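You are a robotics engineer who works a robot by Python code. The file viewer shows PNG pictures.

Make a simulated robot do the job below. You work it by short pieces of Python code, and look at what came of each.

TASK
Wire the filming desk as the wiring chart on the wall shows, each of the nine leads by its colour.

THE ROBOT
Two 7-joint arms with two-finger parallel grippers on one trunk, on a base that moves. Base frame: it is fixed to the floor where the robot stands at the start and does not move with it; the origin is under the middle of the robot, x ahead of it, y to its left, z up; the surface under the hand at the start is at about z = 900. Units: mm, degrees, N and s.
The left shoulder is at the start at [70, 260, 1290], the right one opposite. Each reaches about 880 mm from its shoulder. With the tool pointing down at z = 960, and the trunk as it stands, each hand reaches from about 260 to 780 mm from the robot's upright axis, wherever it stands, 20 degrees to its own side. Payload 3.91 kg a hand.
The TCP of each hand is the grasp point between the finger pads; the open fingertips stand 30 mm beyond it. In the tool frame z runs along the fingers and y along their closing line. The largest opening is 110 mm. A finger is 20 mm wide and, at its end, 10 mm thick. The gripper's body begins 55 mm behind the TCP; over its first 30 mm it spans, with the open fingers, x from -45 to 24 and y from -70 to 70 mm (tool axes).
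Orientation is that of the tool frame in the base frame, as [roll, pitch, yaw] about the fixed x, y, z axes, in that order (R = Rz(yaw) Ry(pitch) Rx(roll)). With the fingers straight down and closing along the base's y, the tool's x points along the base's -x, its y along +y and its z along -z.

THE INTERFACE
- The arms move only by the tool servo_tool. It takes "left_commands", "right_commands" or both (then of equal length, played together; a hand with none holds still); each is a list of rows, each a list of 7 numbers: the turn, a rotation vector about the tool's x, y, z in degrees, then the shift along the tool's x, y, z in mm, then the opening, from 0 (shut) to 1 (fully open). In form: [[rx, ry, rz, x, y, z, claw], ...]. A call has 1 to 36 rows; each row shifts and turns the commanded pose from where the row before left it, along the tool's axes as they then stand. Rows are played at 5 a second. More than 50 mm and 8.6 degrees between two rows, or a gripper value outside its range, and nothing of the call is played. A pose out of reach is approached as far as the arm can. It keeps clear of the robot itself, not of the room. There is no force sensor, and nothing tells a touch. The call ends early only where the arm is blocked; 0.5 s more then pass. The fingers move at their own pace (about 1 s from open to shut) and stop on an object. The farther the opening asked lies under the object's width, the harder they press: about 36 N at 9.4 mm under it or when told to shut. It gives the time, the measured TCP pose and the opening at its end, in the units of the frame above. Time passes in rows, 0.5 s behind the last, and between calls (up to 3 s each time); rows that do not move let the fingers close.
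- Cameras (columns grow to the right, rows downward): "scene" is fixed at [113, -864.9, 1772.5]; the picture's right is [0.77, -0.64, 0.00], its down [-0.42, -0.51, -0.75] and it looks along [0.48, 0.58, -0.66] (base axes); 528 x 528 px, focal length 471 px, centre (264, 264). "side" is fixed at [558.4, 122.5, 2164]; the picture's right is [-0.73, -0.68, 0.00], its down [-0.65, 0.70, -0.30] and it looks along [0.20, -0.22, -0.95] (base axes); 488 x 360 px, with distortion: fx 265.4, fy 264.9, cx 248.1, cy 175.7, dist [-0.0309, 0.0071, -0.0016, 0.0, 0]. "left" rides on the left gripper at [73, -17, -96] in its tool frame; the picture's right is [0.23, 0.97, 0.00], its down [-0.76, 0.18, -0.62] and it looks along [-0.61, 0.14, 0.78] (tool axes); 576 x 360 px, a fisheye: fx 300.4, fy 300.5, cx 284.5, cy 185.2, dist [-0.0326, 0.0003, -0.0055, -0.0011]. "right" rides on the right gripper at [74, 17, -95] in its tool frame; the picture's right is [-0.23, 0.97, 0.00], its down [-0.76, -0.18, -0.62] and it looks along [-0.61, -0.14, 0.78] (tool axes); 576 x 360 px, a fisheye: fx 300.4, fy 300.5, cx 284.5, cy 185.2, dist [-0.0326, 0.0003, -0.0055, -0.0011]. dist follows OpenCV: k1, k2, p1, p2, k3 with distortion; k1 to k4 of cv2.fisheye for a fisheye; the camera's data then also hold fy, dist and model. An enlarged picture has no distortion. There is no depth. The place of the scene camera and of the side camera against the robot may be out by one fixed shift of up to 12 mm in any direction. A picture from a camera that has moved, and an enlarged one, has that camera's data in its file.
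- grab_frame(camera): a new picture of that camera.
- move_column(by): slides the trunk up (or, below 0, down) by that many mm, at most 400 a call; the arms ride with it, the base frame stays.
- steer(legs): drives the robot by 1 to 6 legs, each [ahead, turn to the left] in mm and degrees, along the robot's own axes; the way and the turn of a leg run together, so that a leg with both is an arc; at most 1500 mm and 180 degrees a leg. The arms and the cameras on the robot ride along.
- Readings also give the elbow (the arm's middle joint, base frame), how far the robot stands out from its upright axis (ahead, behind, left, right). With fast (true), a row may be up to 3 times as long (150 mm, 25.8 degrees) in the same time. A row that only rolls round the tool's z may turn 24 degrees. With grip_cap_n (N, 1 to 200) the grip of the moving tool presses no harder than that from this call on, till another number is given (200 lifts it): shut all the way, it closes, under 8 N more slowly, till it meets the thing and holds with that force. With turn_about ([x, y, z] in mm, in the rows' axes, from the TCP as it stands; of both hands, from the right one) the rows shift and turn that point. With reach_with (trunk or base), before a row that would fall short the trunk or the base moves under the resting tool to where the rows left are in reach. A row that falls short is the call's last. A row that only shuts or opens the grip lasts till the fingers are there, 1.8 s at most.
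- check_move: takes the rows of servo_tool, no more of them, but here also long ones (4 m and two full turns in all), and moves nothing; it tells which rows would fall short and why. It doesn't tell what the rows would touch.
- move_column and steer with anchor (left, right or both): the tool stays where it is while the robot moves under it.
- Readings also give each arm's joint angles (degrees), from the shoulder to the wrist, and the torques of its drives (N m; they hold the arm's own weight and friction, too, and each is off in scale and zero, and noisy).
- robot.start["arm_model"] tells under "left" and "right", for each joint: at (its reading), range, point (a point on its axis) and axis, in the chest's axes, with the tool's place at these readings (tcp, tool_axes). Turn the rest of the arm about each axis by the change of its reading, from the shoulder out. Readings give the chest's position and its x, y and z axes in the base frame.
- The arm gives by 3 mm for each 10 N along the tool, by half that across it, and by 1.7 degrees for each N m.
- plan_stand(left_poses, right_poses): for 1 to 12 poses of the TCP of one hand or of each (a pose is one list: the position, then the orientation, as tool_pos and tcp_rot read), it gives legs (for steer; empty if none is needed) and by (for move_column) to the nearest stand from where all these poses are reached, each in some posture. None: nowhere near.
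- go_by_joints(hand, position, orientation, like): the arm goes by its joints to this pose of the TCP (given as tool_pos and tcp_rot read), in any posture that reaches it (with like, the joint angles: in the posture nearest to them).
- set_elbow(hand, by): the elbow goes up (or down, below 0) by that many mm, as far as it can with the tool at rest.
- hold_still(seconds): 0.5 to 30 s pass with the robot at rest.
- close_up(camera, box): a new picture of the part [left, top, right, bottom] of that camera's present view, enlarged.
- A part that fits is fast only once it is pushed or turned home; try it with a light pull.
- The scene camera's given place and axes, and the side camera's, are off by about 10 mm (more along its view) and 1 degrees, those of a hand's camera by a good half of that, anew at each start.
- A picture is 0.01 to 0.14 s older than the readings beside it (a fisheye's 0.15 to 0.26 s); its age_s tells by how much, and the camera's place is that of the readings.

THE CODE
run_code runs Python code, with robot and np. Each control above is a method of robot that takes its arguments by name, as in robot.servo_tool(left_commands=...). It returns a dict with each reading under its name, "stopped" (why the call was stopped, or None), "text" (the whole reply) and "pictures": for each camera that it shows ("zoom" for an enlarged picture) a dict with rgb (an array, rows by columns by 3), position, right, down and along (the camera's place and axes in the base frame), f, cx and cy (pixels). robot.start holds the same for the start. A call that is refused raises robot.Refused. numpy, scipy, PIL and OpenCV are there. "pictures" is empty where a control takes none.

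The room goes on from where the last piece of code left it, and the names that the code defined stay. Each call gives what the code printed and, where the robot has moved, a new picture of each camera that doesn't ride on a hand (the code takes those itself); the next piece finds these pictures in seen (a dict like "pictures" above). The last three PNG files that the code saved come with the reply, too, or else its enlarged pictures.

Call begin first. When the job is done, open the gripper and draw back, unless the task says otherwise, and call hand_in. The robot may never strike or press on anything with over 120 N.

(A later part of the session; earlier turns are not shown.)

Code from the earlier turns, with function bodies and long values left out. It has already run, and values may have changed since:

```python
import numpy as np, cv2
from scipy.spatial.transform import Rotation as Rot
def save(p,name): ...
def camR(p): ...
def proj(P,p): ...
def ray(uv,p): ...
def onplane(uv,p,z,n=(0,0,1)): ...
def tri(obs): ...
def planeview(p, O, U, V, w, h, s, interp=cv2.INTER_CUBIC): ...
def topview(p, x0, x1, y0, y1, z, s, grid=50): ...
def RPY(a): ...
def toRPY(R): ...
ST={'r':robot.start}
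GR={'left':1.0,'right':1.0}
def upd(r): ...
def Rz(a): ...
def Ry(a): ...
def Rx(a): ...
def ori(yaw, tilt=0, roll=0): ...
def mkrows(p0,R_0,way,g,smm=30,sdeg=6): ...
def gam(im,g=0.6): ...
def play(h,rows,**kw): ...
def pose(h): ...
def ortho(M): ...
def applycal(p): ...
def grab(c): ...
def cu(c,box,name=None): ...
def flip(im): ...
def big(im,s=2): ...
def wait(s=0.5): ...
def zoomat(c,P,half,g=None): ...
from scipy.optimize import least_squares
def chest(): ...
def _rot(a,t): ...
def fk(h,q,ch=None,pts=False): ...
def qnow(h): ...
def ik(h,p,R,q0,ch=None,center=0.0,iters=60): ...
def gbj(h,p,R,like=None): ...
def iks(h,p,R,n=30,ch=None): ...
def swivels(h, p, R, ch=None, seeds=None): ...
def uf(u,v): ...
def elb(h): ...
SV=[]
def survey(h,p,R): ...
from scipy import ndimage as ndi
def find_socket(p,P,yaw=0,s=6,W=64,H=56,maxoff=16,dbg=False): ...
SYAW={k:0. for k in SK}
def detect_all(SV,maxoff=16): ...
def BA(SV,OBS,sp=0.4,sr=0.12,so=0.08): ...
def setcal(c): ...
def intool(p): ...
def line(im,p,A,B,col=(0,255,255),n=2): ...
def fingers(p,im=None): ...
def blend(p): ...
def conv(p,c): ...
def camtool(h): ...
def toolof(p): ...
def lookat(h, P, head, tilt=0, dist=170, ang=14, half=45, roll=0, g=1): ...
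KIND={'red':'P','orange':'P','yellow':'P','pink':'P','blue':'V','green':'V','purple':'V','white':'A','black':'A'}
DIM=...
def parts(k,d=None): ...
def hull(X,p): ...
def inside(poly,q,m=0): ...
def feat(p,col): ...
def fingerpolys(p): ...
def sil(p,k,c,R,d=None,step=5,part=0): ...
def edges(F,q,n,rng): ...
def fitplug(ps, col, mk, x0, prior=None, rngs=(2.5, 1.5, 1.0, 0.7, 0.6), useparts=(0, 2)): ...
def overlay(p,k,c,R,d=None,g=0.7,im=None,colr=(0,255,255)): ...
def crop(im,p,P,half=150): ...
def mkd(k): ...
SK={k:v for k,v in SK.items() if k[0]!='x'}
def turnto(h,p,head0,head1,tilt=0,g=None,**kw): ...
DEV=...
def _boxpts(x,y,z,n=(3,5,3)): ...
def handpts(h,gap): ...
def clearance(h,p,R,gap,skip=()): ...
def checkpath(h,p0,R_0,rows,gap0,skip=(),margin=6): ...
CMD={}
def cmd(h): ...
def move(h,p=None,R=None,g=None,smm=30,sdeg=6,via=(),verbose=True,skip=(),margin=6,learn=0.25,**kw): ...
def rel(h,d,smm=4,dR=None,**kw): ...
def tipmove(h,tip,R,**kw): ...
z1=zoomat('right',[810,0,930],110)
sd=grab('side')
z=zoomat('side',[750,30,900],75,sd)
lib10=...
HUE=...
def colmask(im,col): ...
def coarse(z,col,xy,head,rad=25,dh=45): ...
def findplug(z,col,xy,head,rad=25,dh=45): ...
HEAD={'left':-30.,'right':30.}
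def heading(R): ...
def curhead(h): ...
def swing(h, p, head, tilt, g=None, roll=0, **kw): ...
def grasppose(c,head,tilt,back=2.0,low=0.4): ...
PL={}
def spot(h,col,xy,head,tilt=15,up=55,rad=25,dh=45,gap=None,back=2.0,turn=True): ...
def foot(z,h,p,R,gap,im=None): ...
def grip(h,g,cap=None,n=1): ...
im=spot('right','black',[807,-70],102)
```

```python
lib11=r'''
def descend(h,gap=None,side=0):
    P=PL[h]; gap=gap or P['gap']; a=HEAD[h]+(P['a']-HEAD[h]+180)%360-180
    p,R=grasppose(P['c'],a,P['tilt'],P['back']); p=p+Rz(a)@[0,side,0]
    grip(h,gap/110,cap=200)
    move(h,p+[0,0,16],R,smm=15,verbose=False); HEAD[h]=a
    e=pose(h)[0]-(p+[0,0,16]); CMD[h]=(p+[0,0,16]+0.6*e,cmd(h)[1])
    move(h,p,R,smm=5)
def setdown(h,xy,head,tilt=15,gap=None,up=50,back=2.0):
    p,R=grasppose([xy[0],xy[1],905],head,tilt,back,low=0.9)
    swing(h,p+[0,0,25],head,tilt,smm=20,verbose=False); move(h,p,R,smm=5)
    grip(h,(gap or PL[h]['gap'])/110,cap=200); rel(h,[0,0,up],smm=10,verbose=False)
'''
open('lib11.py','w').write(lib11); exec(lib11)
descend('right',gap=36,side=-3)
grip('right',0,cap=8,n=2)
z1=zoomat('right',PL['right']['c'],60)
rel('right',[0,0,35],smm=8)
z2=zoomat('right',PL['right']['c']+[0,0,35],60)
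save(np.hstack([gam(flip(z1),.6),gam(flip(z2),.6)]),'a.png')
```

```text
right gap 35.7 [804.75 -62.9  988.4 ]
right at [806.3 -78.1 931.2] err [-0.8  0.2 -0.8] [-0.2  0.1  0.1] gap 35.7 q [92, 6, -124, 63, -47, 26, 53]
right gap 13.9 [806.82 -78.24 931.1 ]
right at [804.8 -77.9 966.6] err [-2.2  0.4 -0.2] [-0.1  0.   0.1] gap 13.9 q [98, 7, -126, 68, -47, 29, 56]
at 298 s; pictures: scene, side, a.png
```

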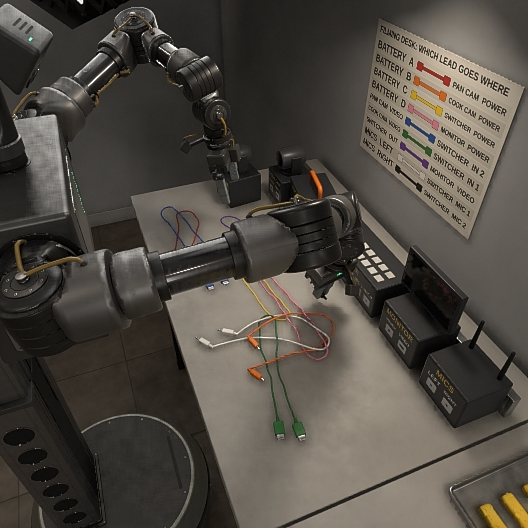

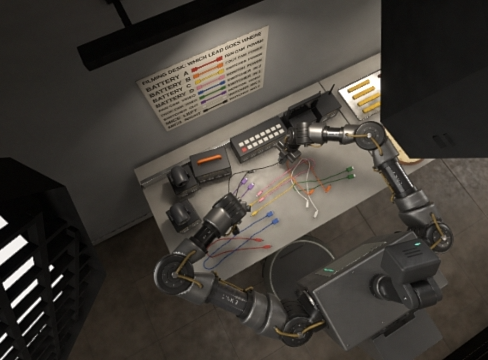

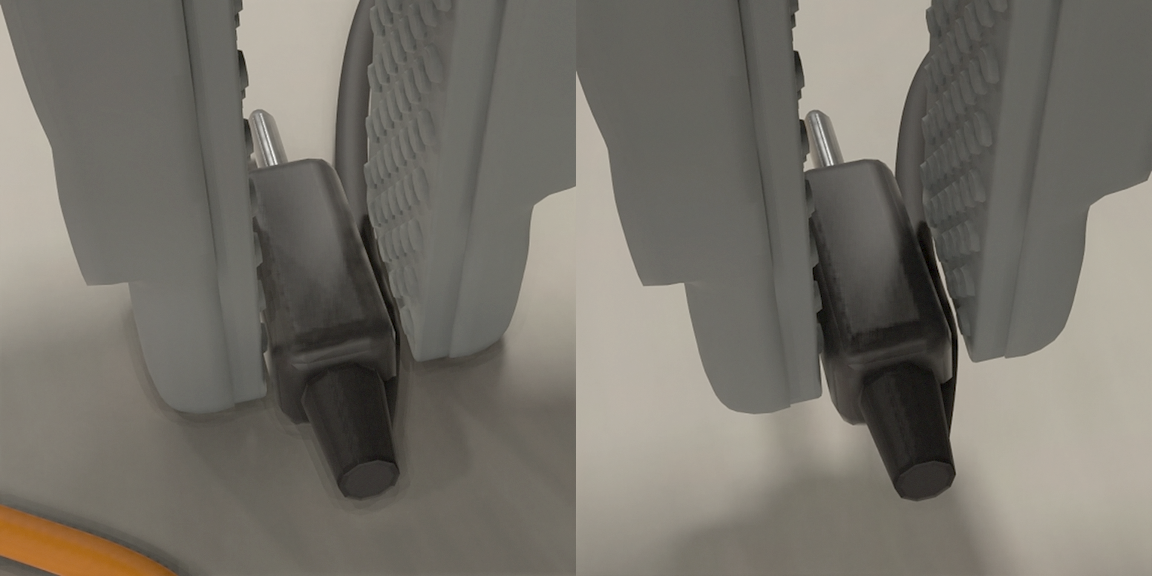

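```python
swing('right',[790,-250,985],90,15,smm=15)
setdown('right',[770,-430],10,gap=36)
im=spot('right','black',[770,-430],10,dh=90); save(im,'a.png')
```

```text
right at [ 789.5 -248.5  986. ] err [-0.5  1.5  1. ] [ 0.2 -0.2  0. ] gap 13.9 q [103, 30, -126, 83, -48, 23, 57]
right at [ 756.8 -431.9  955.6] err [-3.5 -0.2 -1.9] [ 0.4 -0.   0. ] gap 14.0 q [98, 54, -120, 93, -53, -4, 118]
right at [ 759.7 -431.3  931. ] err [-0.7  0.4 -1.5] [ 0.3 -0.   0.1] gap 14.0 q [96, 52, -122, 91, -49, -4, 118]
right gap 35.8 [ 760.04 -431.01  930.9 ]
right at [ 775.7 -428.3  985. ] err [ 0.5  0.8 -2. ] [-0.2  0.1  0. ] gap 49.6 q [101, 52, -120, 90, -56, 0, 119]
black coarse [   1.   761.5 -434.5   48. ] fit [ 761.25 -435.     60.11] 0.074 0.96
at 311 s; pictures: scene, side, a.png
```

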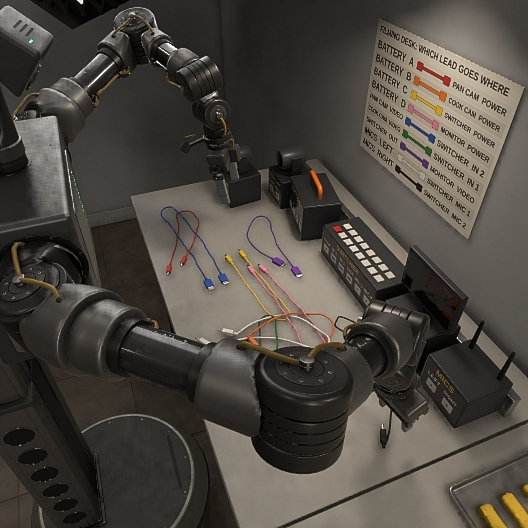

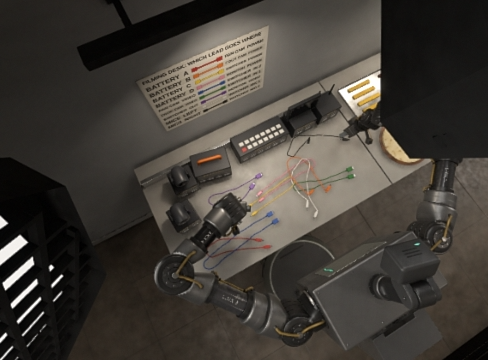

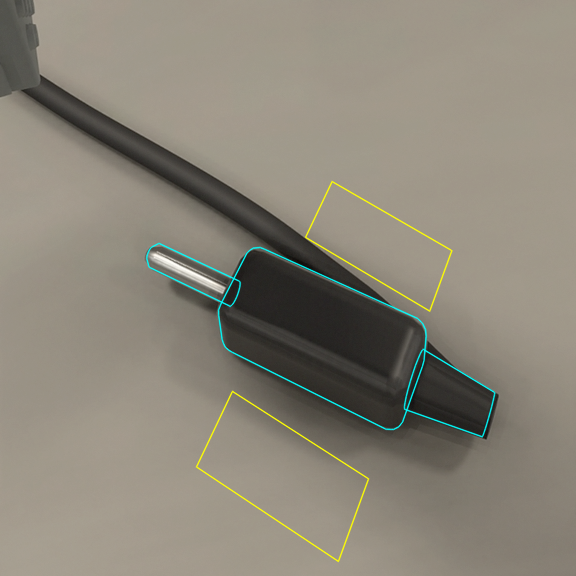

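```python
descend('right',gap=32,side=-3)
grip('right',0,cap=8,n=2)
rel('right',[0,0,12],smm=6,verbose=False)
setdown('right',[760,-425],140,gap=40)
im=spot('right','black',[760,-425],135,dh=70); save(im,'a.png')
```

```text
right gap 31.6 [ 775.21 -429.41  985.6 ]
right at [ 759.3 -445.4  931.8] err [ 0.3 -0.4 -0.2] [-0.1  0.  -0. ] gap 31.6 q [97, 52, -126, 80, -48, 16, 62]
right gap 13.3 [ 759.14 -445.65  931.6 ]
right at [ 767.9 -429.7  932.6] err [0.5 1.5 0.1] [ 0.2  0.1 -0.1] gap 13.3 q [95, 34, -131, 56, -67, 38, -27]
right gap 40.2 [ 767.97 -429.83  932.4 ]
right at [ 756.1 -422.5  986.2] err [-0.2 -1.2 -0.8] [-0.2 -0.2 -0. ] gap 48.9 q [102, 39, -126, 67, -72, 33, -19]
black coarse [   1.09  754.5  -433.    109.  ] fit [ 754.6  -433.85  104.84] 0.114 0.96
at 329 s; pictures: scene, side, a.png
```

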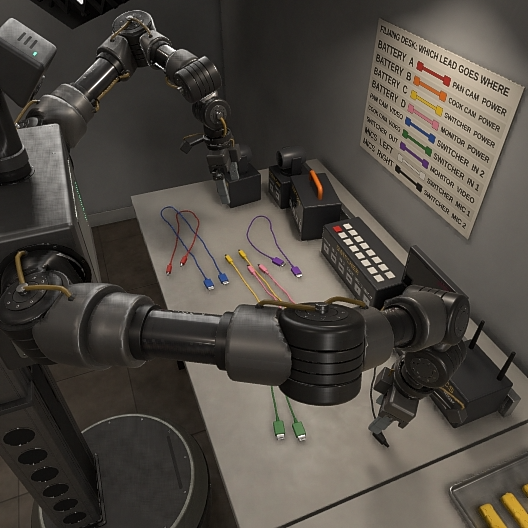

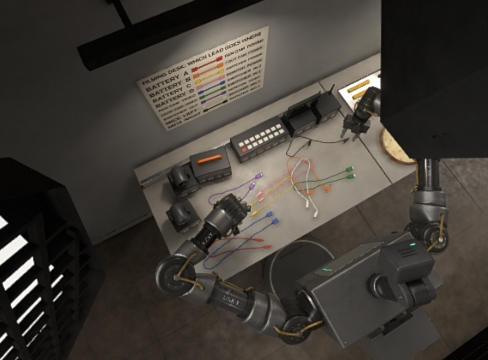

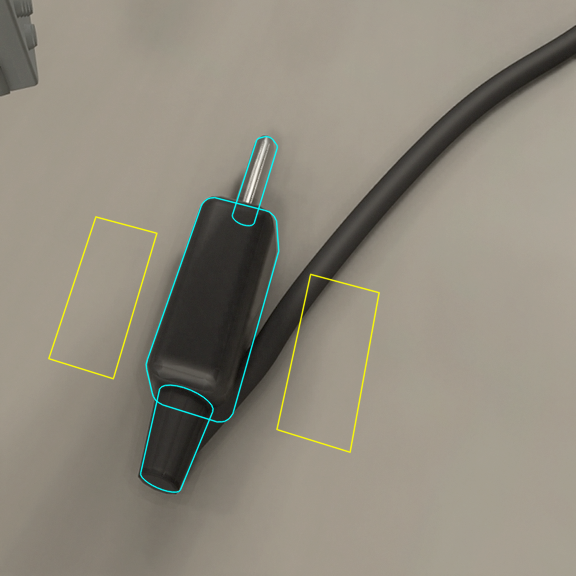

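```python
def fine(h,p,R,tol=0.6,n=4,verbose=True,**kw):
    # correct on the readings
    p=np.asarray(p,float)
    for i in range(n):
        p1,R1=pose(h); e=p-p1; er=R@R1.T
        if np.abs(e).max()<tol and Rot.from_matrix(er).magnitude()<np.radians(0.5): break
        c,Rc=cmd(h); k=1.0 if i==0 else 0.7
        move(h,c+k*e,Rot.from_rotvec(Rot.from_matrix(er).as_rotvec()*k).as_matrix()@Rc,smm=4,verbose=False,learn=0,**kw)
        if verbose: print('   fine',(pose(h)[0]-p).round(1))
P=PL['right']; R_=ori(P['a'],0); pg=P['c']+Rz(P['a'])@[4,0,0]; pg[2]=935.6
grip('right',20/110,cap=200)
move('right',pg+[0,0,15],R_,smm=12); HEAD['right']=P['a']
move('right',pg,R_,smm=5); fine('right',pg,R_)
grip('right',0,cap=12,n=2)
z1=zoomat('right',P['c'],60)
rel('right',[0,0,40],smm=8)
z2=zoomat('right',P['c']+[0,0,40],60)
save(np.hstack([gam(flip(z1),.6),gam(flip(z2),.6)]),'a.png')
```

```text
right gap 20.3 [ 755.85 -422.6   986.  ]
right at [ 752.4 -429.   951.2] err [-1.2  1.   0.6] [-0.1 -0.  -0.2] gap 20.3 q [97, 45, -118, 80, -68, 8, 21]
right at [ 754.2 -430.5  934.5] err [ 0.6 -0.6 -1.1] [-0.1  0.1 -0.1] gap 20.3 q [95, 44, -118, 79, -67, 8, 20]
   fine [0.3 0.4 1.2]
   fine [-1.4  2.  -0.8]
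   fine [-0.1 -0.9  1.1]
   fine [-0.1 -0.8  0.2]
right gap 11.2 [ 755.2  -430.73  935.1 ]
right at [ 754.3 -432.1  973.9] err [ 0.3 -1.5 -1.5] [-0.3  0.2 -0.2] gap 11.2 q [98, 45, -117, 80, -70, 9, 20]
at 338 s; pictures: scene, side, a.png
```

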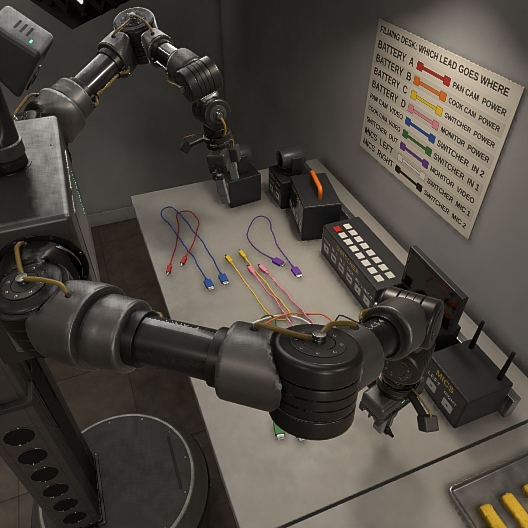

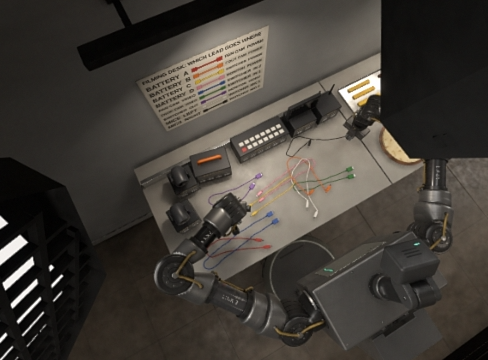

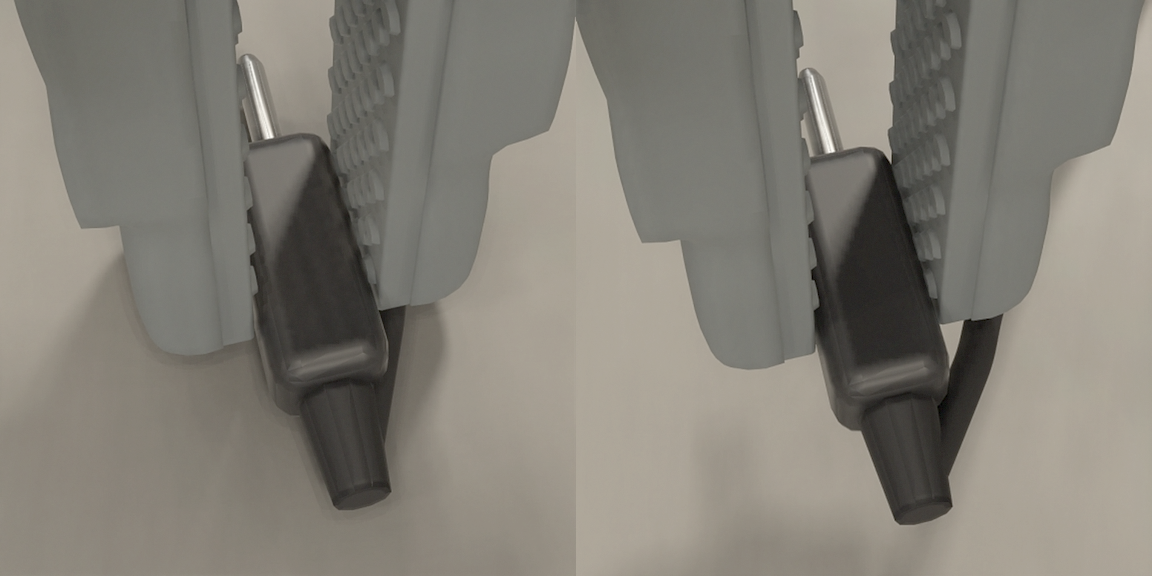

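```python
move('right',[720,-420,1080],ori(105,0),smm=15,verbose=False)
swing('right',[680,-420,1080],10,0,smm=15)
z1=zoomat('right',cmd('right')[0]+[0,0,-30],110)
move('right',[700,-430,990],ori(10,0),smm=12,verbose=False)
move('right',[765,-435,945],ori(10,0),smm=12,verbose=False)
move('right',[775,-435,936.5],ori(10,0),smm=4)
grip('right',26/110,cap=200); rel('right',[0,0,40],smm=10,verbose=False)
im=spot('right','black',[771,-435],10,dh=70); save(np.hstack([gam(flip(z1),.7),im]),'a.png')
```

```text
right at [ 679.1 -420.  1079.1] err [-0.9 -0.  -0.9] [-0.2  0.3  0.1] gap 11.2 q [120, 52, -126, 105, -75, 15, 129]
right at [ 777.9 -433.4  936.2] err [ 2.9  1.6 -0.3] [-0.2 -0.   0.1] gap 11.2 q [96, 40, -125, 72, -62, 13, 114]
right gap 26.1 [ 777.34 -433.24  936.5 ]
right at [ 775.4 -434.1  986.1] err [-0.7 -0.  -0.9] [-0.1  0.1 -0.3] gap 49.3 q [101, 52, -119, 90, -57, 0, 118]
black coarse [   0.92  758.   -449.     80.  ] fit [ 757.3  -448.2    80.41] 0.102 0.91
at 351 s; pictures: scene, side, a.png
```

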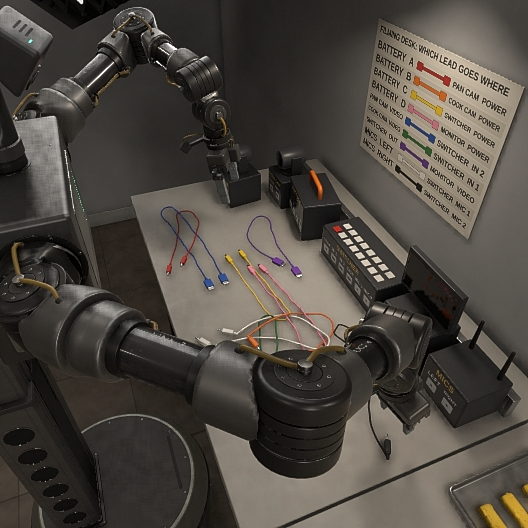

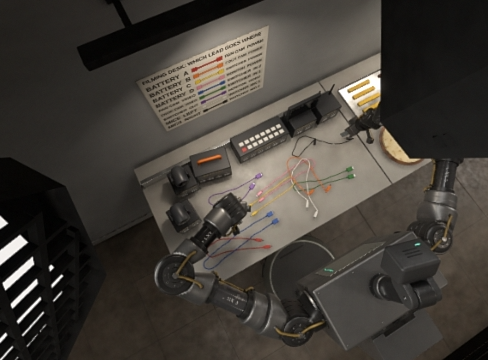

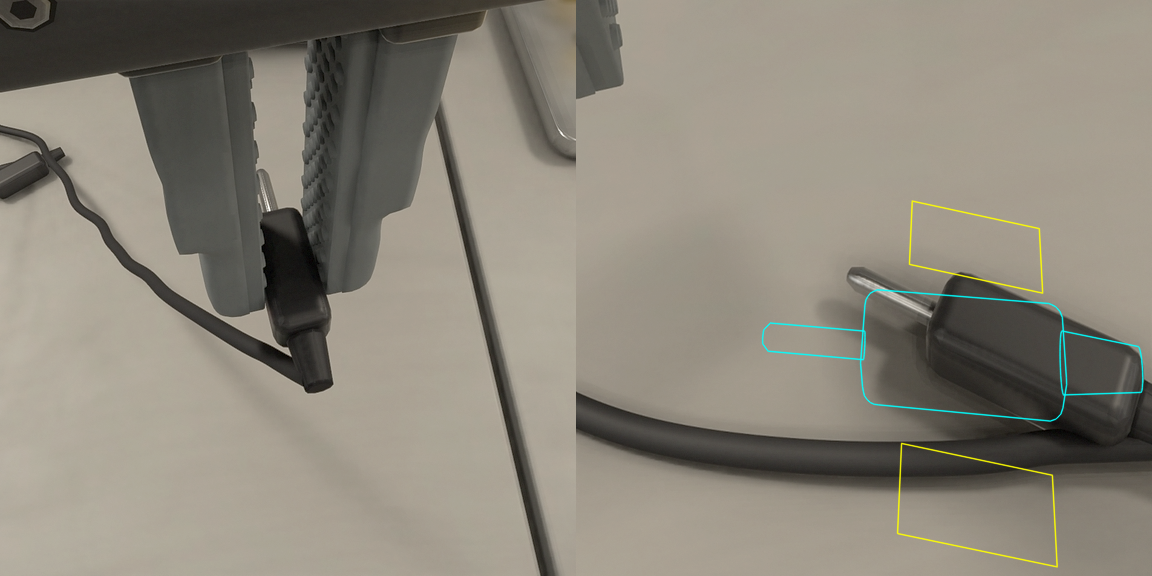

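```python
im=spot('right','black',[757,-465],60,dh=30,rad=15); save(im,'a.png')
```

```text
right at [ 760.  -459.6  988.1] err [0.4 0.9 1.1] [-0.1 -0.3 -0.1] gap 49.3 q [103, 54, -124, 81, -55, 18, 60]
black coarse [   0.83  756.   -458.     58.  ] fit [ 757.16 -456.46   58.71] 0.116 0.92
at 354 s; pictures: scene, side, a.png
```

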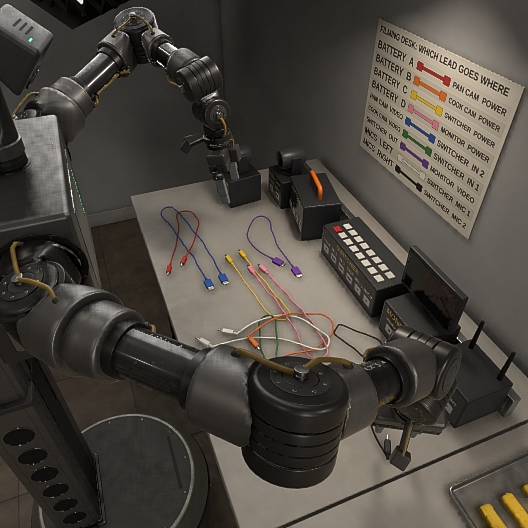

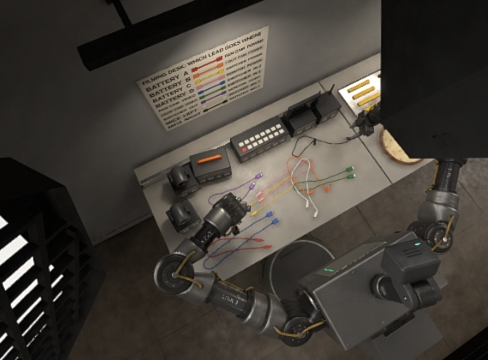

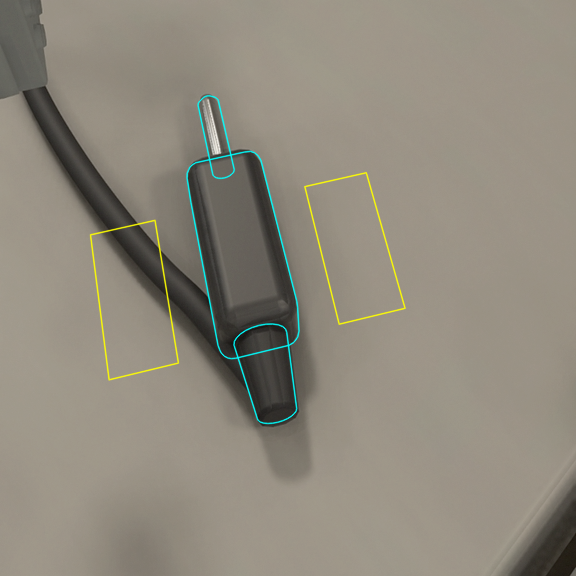

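```python
def pivot(h,new,fwd=4,zt=905.5):
    P=PL[h]; a=HEAD[h]+(P['a']-HEAD[h]+180)%360-180; k=KIND[P['col']]
    J=P['c']-Rz(a)@[23.5,0,0]
    def at(b,dz=0): q=J+Rz(b)@[23.5+fwd,0,0]; q[2]=zt+30+dz; return q,ori(b,0)
    grip(h,(2*DIM[k]['b']+9)/110,cap=200)
    move(h,*at(a,15),smm=12,verbose=False); HEAD[h]=a
    move(h,*at(a),smm=5); grip(h,0,cap=10,n=2)
    n=int(np.ceil(abs(new-a)/6)); way=[at(a+(new-a)*i/n,2) for i in range(n+1)]
    move(h,*at(new,0.3),via=way,smm=5); HEAD[h]=new
    grip(h,(2*DIM[k]['b']+9)/110,cap=200); rel(h,[0,0,30],smm=10,verbose=False)
    return (J+Rz(new)@[23.5,0,0])[:2]
xy=pivot('right',-5)
im=spot('right','black',xy,-5,dh=30,rad=15); save(im,'a.png')
```

```text
right gap 21.2 [ 759.82 -459.34  987.6 ]
right at [ 760.  -452.7  935.1] err [ 0.8  0.3 -0.4] [0.  0.2 0.3] gap 21.2 q [97, 44, -123, 75, -63, 12, 63]
right gap 11.4 [ 759.75 -452.83  935.6 ]
right at [ 773.2 -479.3  935.5] err [ 0.9 -0.4 -0.3] [-0.2  0.2 -0.3] gap 11.4 q [90, 45, -110, 64, -72, 8, 116]
right gap 20.2 [ 773.63 -479.19  935.3 ]
right at [ 773.2 -480.4  987.6] err [-0.4 -1.3  0.6] [ 0.2 -0.1  0.1] gap 49.3 q [97, 56, -110, 86, -63, -4, 125]
black coarse [   1.18  766.86 -480.59   -7.  ] fit [ 765.8  -480.47   -4.13] 0.118 0.77
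at 364 s; pictures: scene, side, a.png
```

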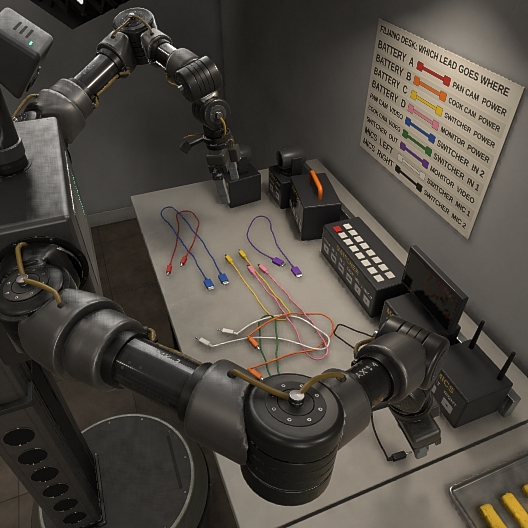

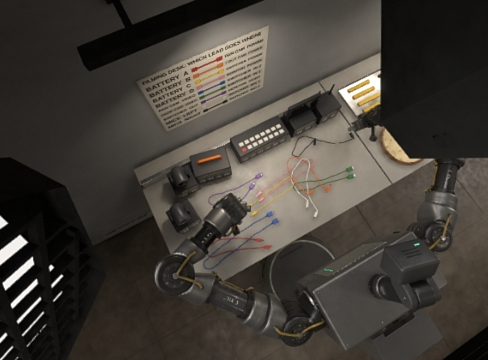

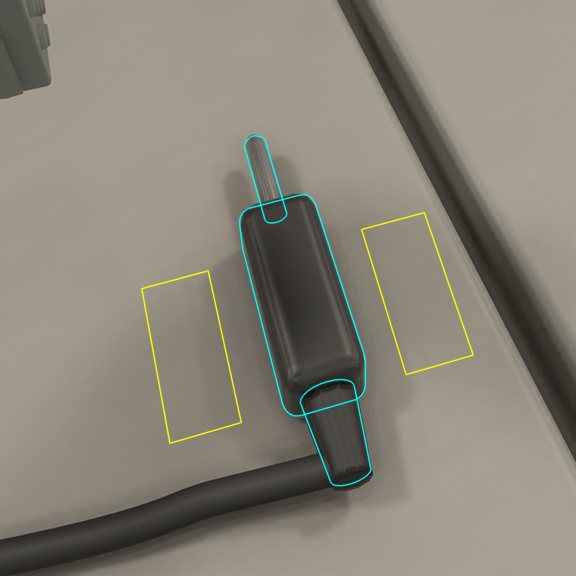

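```python
lib12=r'''
INH={}
def inhand_R(tilt,e): return ori(0,tilt).T@Rot.from_euler('ZYX',e,degrees=True).as_matrix()
def plugzoom(h,half=48):
    g=intool(grab(h)); u,v=proj([-4,0,27],g)[0]; return cu(h,[u-half,v-half,u+half,v+half])
def fit_inhand(h,col,z,c0,tilt,sig=(1.5,0.7,0.6),sr=(1.0,1.0,1.5),e0=(0,0,0),useparts=(0,2),rngs=(2.0,1.2,0.8,0.6,0.5)):
    # c0: expected centre in the tool frame; sig along the plug's axes
    q=intool(z); B=ori(0,tilt).T
    mk=lambda x,i:(c0+B@x[:3],inhand_R(tilt,x[3:]),None)
    x,m,f=fitplug([q],col,mk,np.r_[0,0,0,e0],prior=lambda x:np.r_[x[:3]/sig,(x[3:]-e0)/sr],useparts=useparts,rngs=rngs)
    c,R,_=mk(x,0); print(h,'in hand',x,'c',c,round(m,3),round(f,2))
    return c,R,x[3:],flip(overlay(q,KIND[col],c,R,g=0.6))
def take(h,cap=200,lift=25,**kw):
    P=PL[h]; descend(h,**kw); grip(h,0,cap=12,n=2); grip(h,0,cap=cap,n=2)
    z=plugzoom(h); p,R=toolof(z); c0=R.T@(P['c']-p); c0[1]=0
    c,Rp,e,im=fit_inhand(h,P['col'],z,c0,P['tilt'])
    rel(h,[0,0,lift],smm=8,verbose=False); z=plugzoom(h)
    c2,Rp2,e2,im2=fit_inhand(h,P['col'],z,c,P['tilt'],sig=(0.4,0.4,0.4),e0=e,rngs=(1,0.6,0.5))
    INH[h]=dict(col=P['col'],c=c2,R=Rp2,e=e2,tilt=P['tilt'],z=z)
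    return np.hstack([im,im2])
def tip_tool(h):
    I=INH[h]; d=DIM[KIND[I['col']]]; return I['c']+I['R']@[d['a']+d['Lp'],0,0]
def sockpose(h,s,dist,off=(0,0),roll=0):
    # tool pose that puts the plug's tip 'dist' before socket s
    I=INH[h]; F=Rz(SYAW[s]); R=F@Rx(roll)@I['R'].T; tip=SK[s]+F@[-dist,off[0],off[1]]
    return tip-R@tip_tool(h),R
def observe(h,cam,T,ang=16,**kw):
    d=np.asarray(T,float)-cam; head=np.degrees(np.arctan2(d[1],d[0])); tilt=np.degrees(np.arctan2(np.hypot(d[0],d[1]),-d[2]))-(38-ang)
    head+=-7 if h=='right' else 7
    R=ori(head,tilt); p=np.asarray(cam,float)-R@camtool(h)[0]
    grip(h,1,cap=200); swing(h,p,head,tilt,**kw); print('  elbow',elb(h),'head',round(head),'tilt',round(tilt))
'''
open('lib12.py','w').write(lib12); exec(lib12)
for k in ['swP','in1','in2','out','mic1','mic2','monP','monV','L','R']: SYAW[k]=0.25
im=take('right'); save(im,'a.png')
```

```text
right gap 23.2 [ 775.11 -480.48  987.2 ]
right at [ 755.8 -481.9  932.9] err [-0.3 -2.1  0.9] [ 0.2 -0.   0.3] gap 23.2 q [88, 57, -110, 86, -56, -8, 122]
right gap 11.5 [ 755.6  -481.11  931.9 ]
right gap 10.8 [ 755.67 -481.29  931.9 ]
right in hand [-0.15  0.32  0.04  0.25 -0.3  -0.09] c [-3.01  0.32 27.74] 0.061 0.99
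right in hand [-0.03  0.    0.02  0.54 -0.59 -0.14] c [-2.99  0.32 27.71] 0.057 1.0
at 370 s; pictures: scene, side, a.png
```

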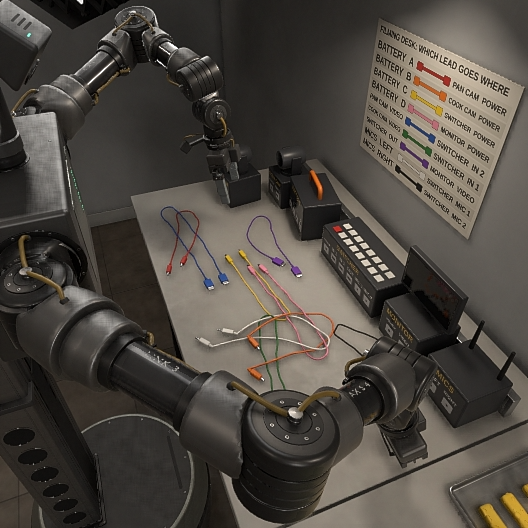

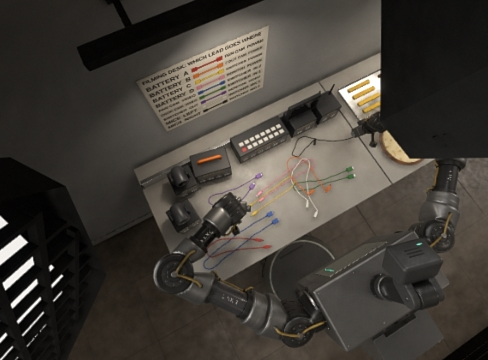

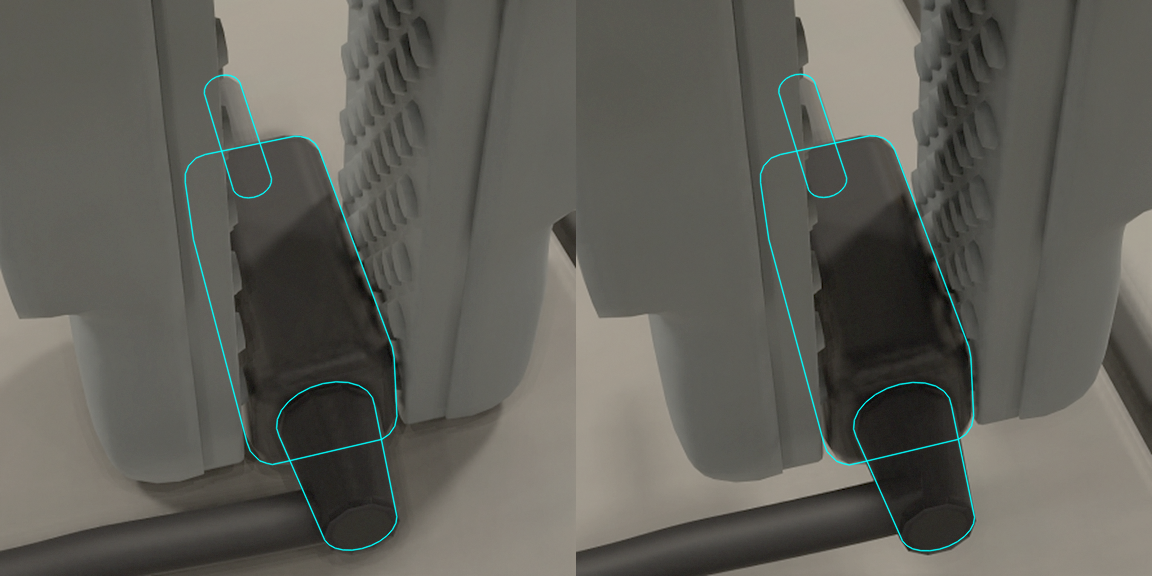

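```python
observe('left',np.array([770,-90,1060.]),SK['R'])
p,R=sockpose('right','R',45); move('right',p,R,smm=15); HEAD['right']=0
zo0=zoomat('left',SK['R'],30); zh0=zoomat('right',SK['R'],120)
p,R=sockpose('right','R',5); move('right',p,R,smm=8)
zo=zoomat('left',SK['R'],30); zh=zoomat('right',SK['R'],120)
def mark(z,pts,g=0.6):
    im=gam(z,g).copy()
    for P,c in pts:
        u,v=proj(P,z)[0]; cv2.drawMarker(im,(int(round(u)),int(round(v))),c,cv2.MARKER_CROSS,9,1)
    return flip(im)
p,R=toolof(zh); tipw=p+R@tip_tool('right')
save(np.hstack([mark(zo0,[(SK['R'],(255,255,0))]),mark(zo,[(SK['R'],(255,255,0)),(tipw,(0,255,255))])]),'a.png')
save(np.hstack([mark(zh0,[(SK['R'],(255,255,0))]),mark(zh,[(SK['R'],(255,255,0)),(SK['L'],(255,255,0)),(tipw,(0,255,255))])]),'b.png')
```

```text
left gap 109.8 [ 681.66  249.49 1100.8 ]
left at [ 834.5 -183.  1055.7] err [1.6 0.5 1.7] [-0.   0.1 -0.1] gap 109.8 q [90, -4, -105, 66, -27, -2, 100]
  elbow [ 636.  200. 1282.] head -63 tilt 50
right at [ 815.2 -437.6  961.5] err [-0.7  0.2 -1.7] [-0.2 -0.2 -0.2] gap 10.8 q [92, 47, -110, 77, -60, -2, 121]
right at [ 857.  -437.9  964.2] err [ 1.2 -0.4  1. ] [-0.2 -0.1 -0.2] gap 10.8 q [91, 40, -110, 63, -60, 4, 116]
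at 378 s; pictures: scene, side, a.png, b.png
```

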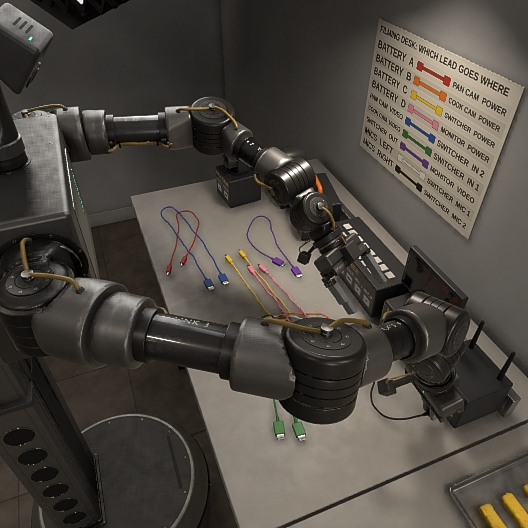

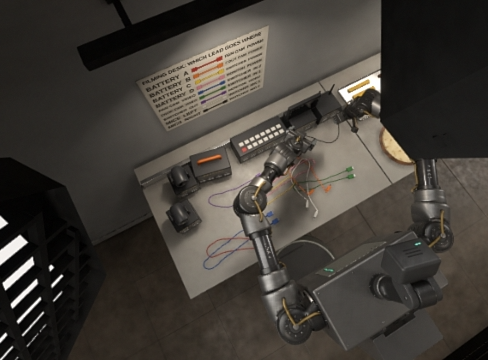

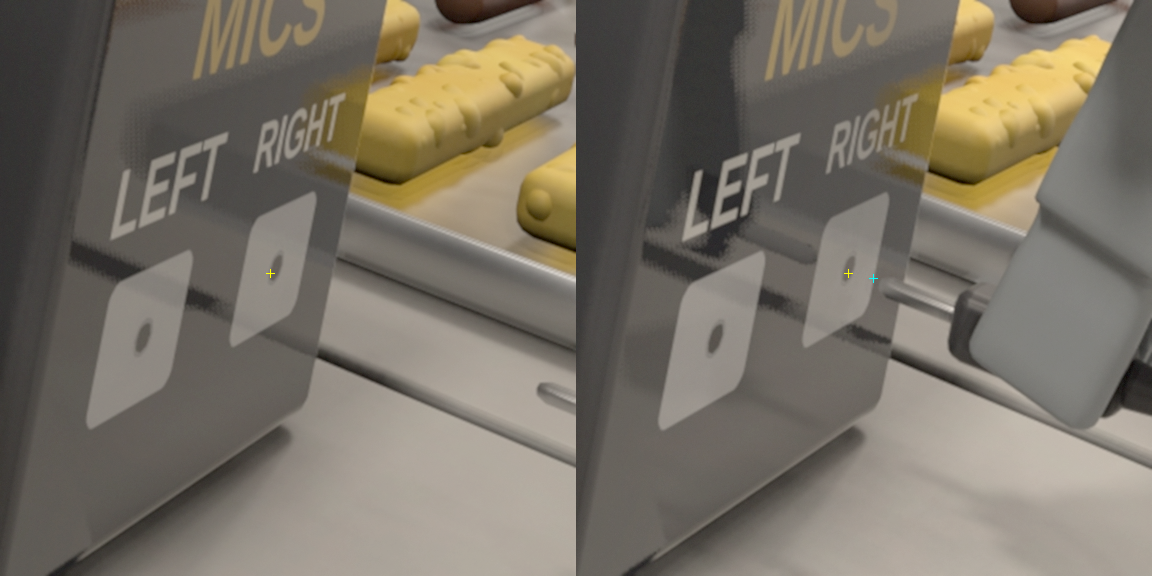

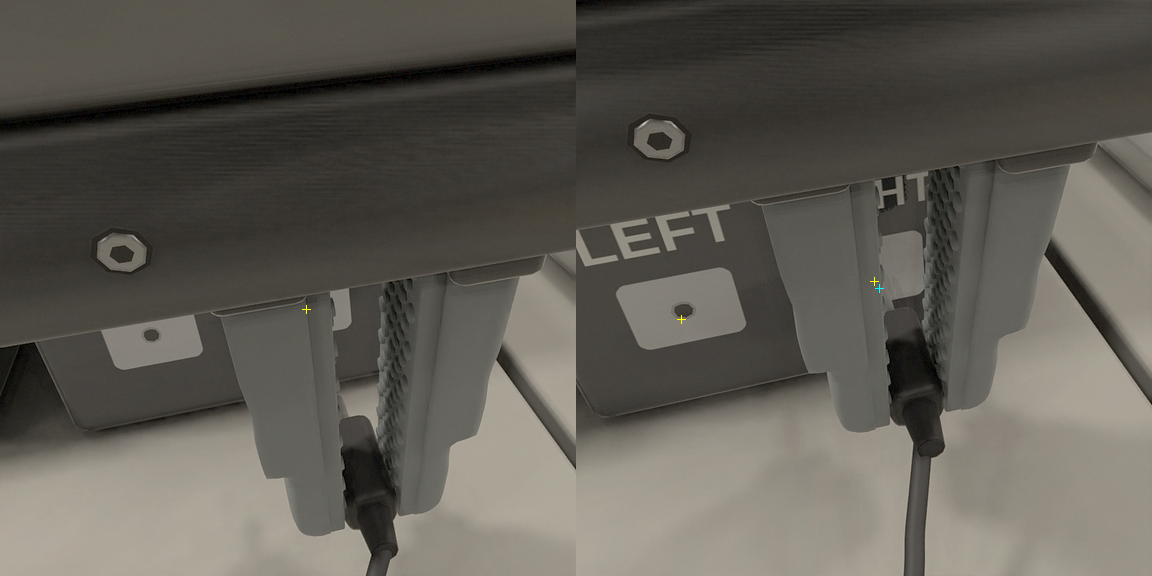

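```python
lib13=r'''
GROUP={'pan':['panP','panV'],'cook':['cookP','cookV'],'bat':list('ABCD'),'sw':['swP','in1','in2','out','mic1','mic2'],'mon':['monP','monV'],'mic':['L','R']}
DEVOF={s:d for d,L in GROUP.items() for s in L}
PLATE=[14.5,11.5]
DONE={}
def polys_world(z,h,p,R,gap):
    y=gap/2; out=[]
    for s in(-1,1):
        out.append(np.array([[x,s*yy,zz] for x in(-10.5,10.5) for yy,zz in((y-0.3,30),(y+10,30),(y-0.3,10),(y+11,10))]))
        out.append(np.array([[x,s*yy,zz] for x in(-11,11) for yy,zz in((y-0.3,12),(y+15,12),(y-0.3,-55),(y+18,-55))]))
    out.append(_boxpts((-26,25),(-70,70),(-70,-54),(2,9,2)))
    res=[]
    for X in out:
        W=X@R.T+p
        if ((W-z['position'])@z['along']).min()>3: res.append(hull(W,z)[1])
    return res
def plugpolys(z,col,c,R): return [hull(X@R.T+c,z)[1] for X in parts(KIND[col])]
def occluders(z,holder=None):
    O=[]
    if z['cam'] in('left','right'): O+=polys_world(z,z['cam'],*toolof(z),z['gap'])
    if holder:
        p,R=toolof(z) if z['cam']==holder else pose(holder)
        if z['cam']!=holder: O+=polys_world(z,holder,p,R,ST['r'][holder+'_finger_gap'])
        if holder in INH: I=INH[holder]; O+=plugpolys(z,I['col'],p+R@I['c'],R@I['R'])
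    for s,col in DONE.items():
        F=Rz(SYAW[s]); c=SK[s]-F@[DIM[KIND[col]]['a'],0,0]
        if (c-z['position'])@z['along']>40: O+=plugpolys(z,col,c,F)
    return O
def lum(z):
    if 'lum' not in z: z['lum']=np.log(ndi.gaussian_filter(z['rgb'].astype(np.float32).mean(2),0.8)+6)
    return z['lum']
def fitface(zs,dev,holder=None,sig=2.0,rngs=(4,2,1,0.7),size=False,yawsig=None,socks=None):
    # where the device's face appears, as a shift (and turn) from SK
    if isinstance(zs,dict): zs=[zs]
    S=socks or GROUP[dev]; F=Rz(SYAW[S[0]]); C0=np.mean([SK[s] for s in GROUP[dev]],0); w,hh=PLATE; L=[]
    for s in S:
        o=F.T@(SK[s]-C0)
        for t in np.arange(-w+3.5,w-3.4,1.1):
            for k in(-1,1): L.append(np.r_[o+[0,t,k*hh],0,0,k])
        for t in np.arange(-hh+3.5,hh-3.4,1.0):
            for k in(-1,1): L.append(np.r_[o+[0,k*w,t],0,k,0])
    L=np.array(L); x=np.zeros(6); OC=[occluders(z,holder) for z in zs]
    def W(x,L): return (L[:,:3]+L[:,3:]*[0,x[4],x[5]])@(Rz(x[3])@F).T+C0+x[:3]
    for rg in rngs:
        D=[]
        for z,O in zip(zs,OC):
            P=W(x,L); dep=(P-z['position'])@z['along']; q=proj(P,z); H,Wd=z['rgb'].shape[:2]
            ok=(dep>30)&(q.min(1)>6)&(q[:,0]<Wd-7)&(q[:,1]<H-7)
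            for o in O: ok[ok]&=~inside(o,q[ok],5) if ok.any() else True
            if ok.sum()<4: continue
            l=L[ok]; P=P[ok]; q=q[ok]; N=l[:,3:]@F.T; T=np.cross(N,F[:,0]); tg=proj(P+T*0.5,z)-q; tg/=np.linalg.norm(tg,axis=1)[:,None]
            n=np.c_[-tg[:,1],tg[:,0]]; n*=np.sign(((proj(P+N*0.5,z)-q)*n).sum(1))[:,None]; sc=z['f']/dep[ok]
            r=max(2.5,rg*np.median(sc)); t=np.arange(-r,r+.01,0.5); pr=0
            for o in(-1.5,0,1.5):
                Sx=(q+o*tg)[:,None]+t[None,:,None]*n[:,None]; pr=pr+cv2.remap(lum(z),Sx[...,0].astype(np.float32),Sx[...,1].astype(np.float32),cv2.INTER_LINEAR,borderMode=cv2.BORDER_REPLICATE)/3
            g=-np.gradient(np.exp(pr),axis=1)*2/np.exp(pr).mean(1,keepdims=True); j=np.clip((g*np.exp(-0.5*(t/r)**2)).argmax(1),1,len(t)-2); i=np.arange(len(q)); a,b,c=g[i,j-1],g[i,j],g[i,j+1]
            off=t[j]+0.5*np.clip(0.5*(a-c)/np.minimum(a-2*b+c,-1e-9),-1,1)
            D.append((z,l,q+off[:,None]*n,n,np.clip(b/0.04,0,1)/sc))
        if not D: return None
        def res(x,raw=False):
            r=np.concatenate([((proj(W(x,l),z)-e)*n).sum(1)*wt for z,l,e,n,wt in D])
            if raw: return r
            fs=max(0.1,rg*0.25); r=np.sign(r)*fs*np.sqrt(np.log1p((r/fs)**2))/0.3
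            return np.r_[r,x[:3]/sig,x[3]/(yawsig or 0.01),x[4:]/(1 if size else 0.001)]
        s=least_squares(res,x); x=s.x
    r=np.abs(res(x,True)); cov=np.linalg.inv(s.jac.T@s.jac)
    return dict(t=x[:3],yaw=x[3],size=x[4:],n=len(r),med=float(np.median(r)),inl=float((r<0.25).mean()),cov=cov[:3,:3],pts=[(z,proj(W(x,l),z)) for z,l,e,n,wt in D])
'''
open('lib13.py','w').write(lib13); exec(lib13)
for i,dev in [(1,'sw'),(0,'mon'),(0,'mic'),(9,'bat')]:
    z=SV[i][1][1]; applycal(z); f=fitface(z,dev,size=True,sig=0.3); print(dev,{k:f[k] for k in('t','size','n','med','inl')})
for z in (zh,zo):
    f=fitface(z,'mic','right'); print({k:f[k] for k in('t','size','n','med','inl')},np.sqrt(np.diag(f['cov'])))
```

```text
sw {'t': array([ 1.03, -0.36,  0.06]), 'size': array([-0.46, -0.42]), 'n': 304, 'med': 0.03725796942576253, 'inl': 1.0}
mon {'t': array([ 0.37, -0.53,  0.19]), 'size': array([-0.45, -0.44]), 'n': 115, 'med': 0.01785974934783482, 'inl': 1.0}
mic {'t': array([ 0.14, -0.33,  0.32]), 'size': array([-0.47, -0.45]), 'n': 78, 'med': 0.012257704515689777, 'inl': 1.0}
bat {'t': array([-0.22,  0.45, -1.2 ]), 'size': array([-0.34, -0.29]), 'n': 304, 'med': 0.0429436357091581, 'inl': 1.0}
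{'t': array([ 7.88,  0.54, -3.23]), 'size': array([-0., -0.]), 'n': 83, 'med': 0.0523564274932197, 'inl': 1.0} [0.38 0.11 0.31]
{'t': array([ 2.05, -4.17, -0.97]), 'size': array([-0., -0.]), 'n': 146, 'med': 0.16546061630308928, 'inl': 0.7123287671232876} [0.38 0.95 0.36]
at 378 s; pictures: none, as the robot has not moved
```

```python
lib14=r'''
PLATE=[14.03,11.05]
OTHER={'left':'right','right':'left'}
def fit_obs(z,h,p,R,rngs=(3,1.5,1.0,0.7)):
    # the held plug in the watcher's picture: shift across the line of sight, and pitch
    I=INH[h]; col=I['col']; k=KIND[col]; d=DIM[k]; tip0=p+R@tip_tool(h); Rp=R@I['R']; L=d['a']+d['Lp']
    los=tip0-z['position']; los/=np.linalg.norm(los); u=np.cross(los,[0,0,1]); u/=np.linalg.norm(u); v=np.cross(los,u); x=np.zeros(3)
    def mk(x):
        Rr=Rp@Ry(x[2]); return tip0+u*x[0]+v*x[1]-Rr@[L,0,0],Rr
    FL=feat(z,'white')*1.6; FC=feat(z,col); gap=ST['r'][h+'_finger_gap']
    for rg in rngs:
        c,Rr=mk(x); sc=z['f']/((c-z['position'])@z['along']); O=polys_world(z,h,p+u*x[0]+v*x[1],R,gap); D=[]
        for part in(0,1,2):
            X,q,n=sil(z,k,c,Rr,step=2.5,part=part); ok=np.ones(len(q),bool)
            for o in O:
                if len(q): ok&=~inside(o,q,2)
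            if ok.sum()<2: continue
            off,st=edges(FL if part==1 else FC,q[ok],n[ok],max(2,rg*sc)); D.append((X[ok],q[ok]+off[:,None]*n[ok],n[ok],np.clip(st/0.012,0,1)/sc))
        def res(x,raw=False):
            c,Rr=mk(x); r=np.concatenate([((proj(X@Rr.T+c,z)-e)*n).sum(1)*w for X,e,n,w in D])
            if raw: return r
            fs=max(0.15,rg*0.3); return np.r_[np.sign(r)*fs*np.sqrt(np.log1p((r/fs)**2))/0.5,x[:2]/3,x[2]/1.5]
        x=least_squares(res,x).x
    c,Rr=mk(x); r=np.abs(res(x,True))
    return dict(tip=c+Rr@[L,0,0],c=c,R=Rr,x=x,los=los,med=float(np.median(r)),n=len(r))
def measure(h,s,obs=True,show=True,refit=True,hh=125):
    dev=DEVOF[s]; F=Rz(SYAW[s]); I=INH[h]; g=grab(h); zh=zoomat(h,SK[s]+F@[0,0,-5],hh,g); ims=[]
    f=fitface(zh,dev,h); p,R=toolof(zh)
    if refit:
        zp=plugzoom(h); c,Rp,e,im=fit_inhand(h,I['col'],zp,I['c'],I['tilt'],sig=(0.15,0.2,0.15),sr=(0.5,0.7,0.5),e0=I['e'],rngs=(1,0.6,0.5))
        if np.linalg.norm(c-I['c'])>0.3 or np.abs(e-I['e']).max()>0.8: print('  ** plug moved in the hand',c-I['c'],e-I['e']); I.update(c=c,R=Rp,e=e)
    tip=p+R@tip_tool(h); d1=tip-(SK[s]+f['t']); los=tip-zh['position']; los/=np.linalg.norm(los)
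    C1=f['cov']+0.15**2*np.eye(3)+1.0**2*np.outer(los,los); d=d1
    print(' own  ',F.T@d1,'face',f['t'],f['n'],round(f['med'],2),round(f['inl'],2))
    im=gam(zh,0.6).copy()
    for q in f['pts'][0][1]: cv2.circle(im,tuple(np.round(q).astype(int)),1,(255,255,0),-1)
    ims.append(flip(overlay(zh,KIND[I['col']],p+R@I['c'],R@I['R'],im=im)))
    if obs:
        o=OTHER[h]; go=grab(o); dist=np.linalg.norm(SK[s]-go['position']); zo=zoomat(o,SK[s]+F@[-14,0,0],max(28,int(300*38/dist)),go)
        f2=fitface(zo,dev,h,sig=1.0); p2=p-f['t']+f2['t']; fo=fit_obs(zo,h,p2,R); d2=fo['tip']-(SK[s]+f2['t']); l2=fo['los']
        W2=(np.eye(3)-np.outer(l2,l2))/0.2**2; W1=np.linalg.inv(C1); d=np.linalg.solve(W1+W2,W1@d1+W2@d2)
        print(' watch',F.T@d2,'face',f2['t'],f2['n'],round(f2['med'],2),'plug',fo['x'],fo['n'],round(fo['med'],2))
        im=gam(zo,0.7).copy()
        for q in f2['pts'][0][1][::2]: cv2.circle(im,tuple(np.round(q).astype(int)),1,(255,255,0),-1)
        ims.append(flip(overlay(zo,KIND[I['col']],fo['c'],fo['R'],im=im)))
        I['bias']=R.T@(d-d1)
    elif 'bias' in I: d=d1+R@I['bias']
    if show: save(np.hstack(ims),'m.png')
    d=F.T@d; print(' tip - hole',d,'  plug angles',Rot.from_matrix(F.T@R@I['R']).as_euler('ZYX',degrees=True)); return d
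'''
open('lib14.py','w').write(lib14); exec(lib14)
d=measure('right','R')
```

```text
right in hand [ 0.01 -0.    0.01  0.56 -0.72 -0.14] c [-3.    0.32 27.7 ] 0.054 1.0
 own   [-7.58 -0.11  0.41] face [ 3.46 -0.64  0.27] 81 0.02 1.0
 watch [-6.61  0.41 -0.13] face [0.37 0.06 0.81] 135 0.05 plug [-1.09  0.58  0.31] 168 0.1
 tip - hole [-6.52 -0.14 -0.38]   plug angles [-0.24 -0.08 -0.2 ]
at 378 s; pictures: m.png
```

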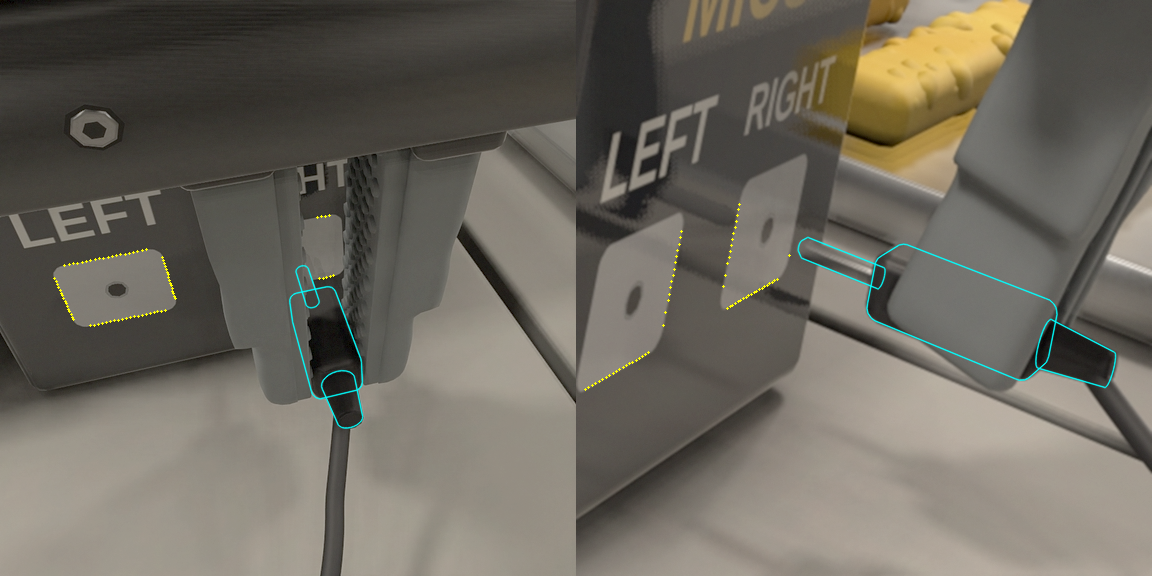

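```python
def step(h,s,d,smm=1.5,**kw):
    r=rel(h,Rz(SYAW[s])@np.asarray(d,float),smm=smm,verbose=False,learn=0,**kw); print('step',np.round(d,2),'torq',r[h+'_joint torques']); return r
step('right','R',[3,0.14,0.38]); d=measure('right','R',refit=False)
step('right','R',[-1.2-d[0],-d[1],-d[2]]); d=measure('right','R',refit=False)
```

```text
step [3.   0.14 0.38] torq [24.29, 0.95, 5.38, -0.77, 0.29, -0.34, 0.07]
 own   [-2.18  0.6  -0.21] face [-0.22 -1.1   0.52] 77 0.02 1.0
 watch [-1.55  1.01 -0.71] face [ 0.22 -0.    0.95] 139 0.04 plug [-0.74  0.52  0.48] 164 0.06
 tip - hole [-1.43  0.59 -0.83]   plug angles [ 0.04 -0.13 -0.01]
step [ 0.23 -0.59  0.83] torq [24.57, 0.48, 5.0, -1.39, 0.21, -0.11, -0.02]
 own   [-1.93  0.21  0.24] face [-0.06 -0.65  0.86] 77 0.01 1.0
 watch [-1.65  0.45 -0.16] face [ 0.22 -0.    0.92] 138 0.03 plug [-0.34  0.42  0.38] 164 0.06
 tip - hole [-1.53  0.2  -0.16]   plug angles [ 0.14 -0.15 -0.01]
at 379 s; pictures: scene, side, m.png
```

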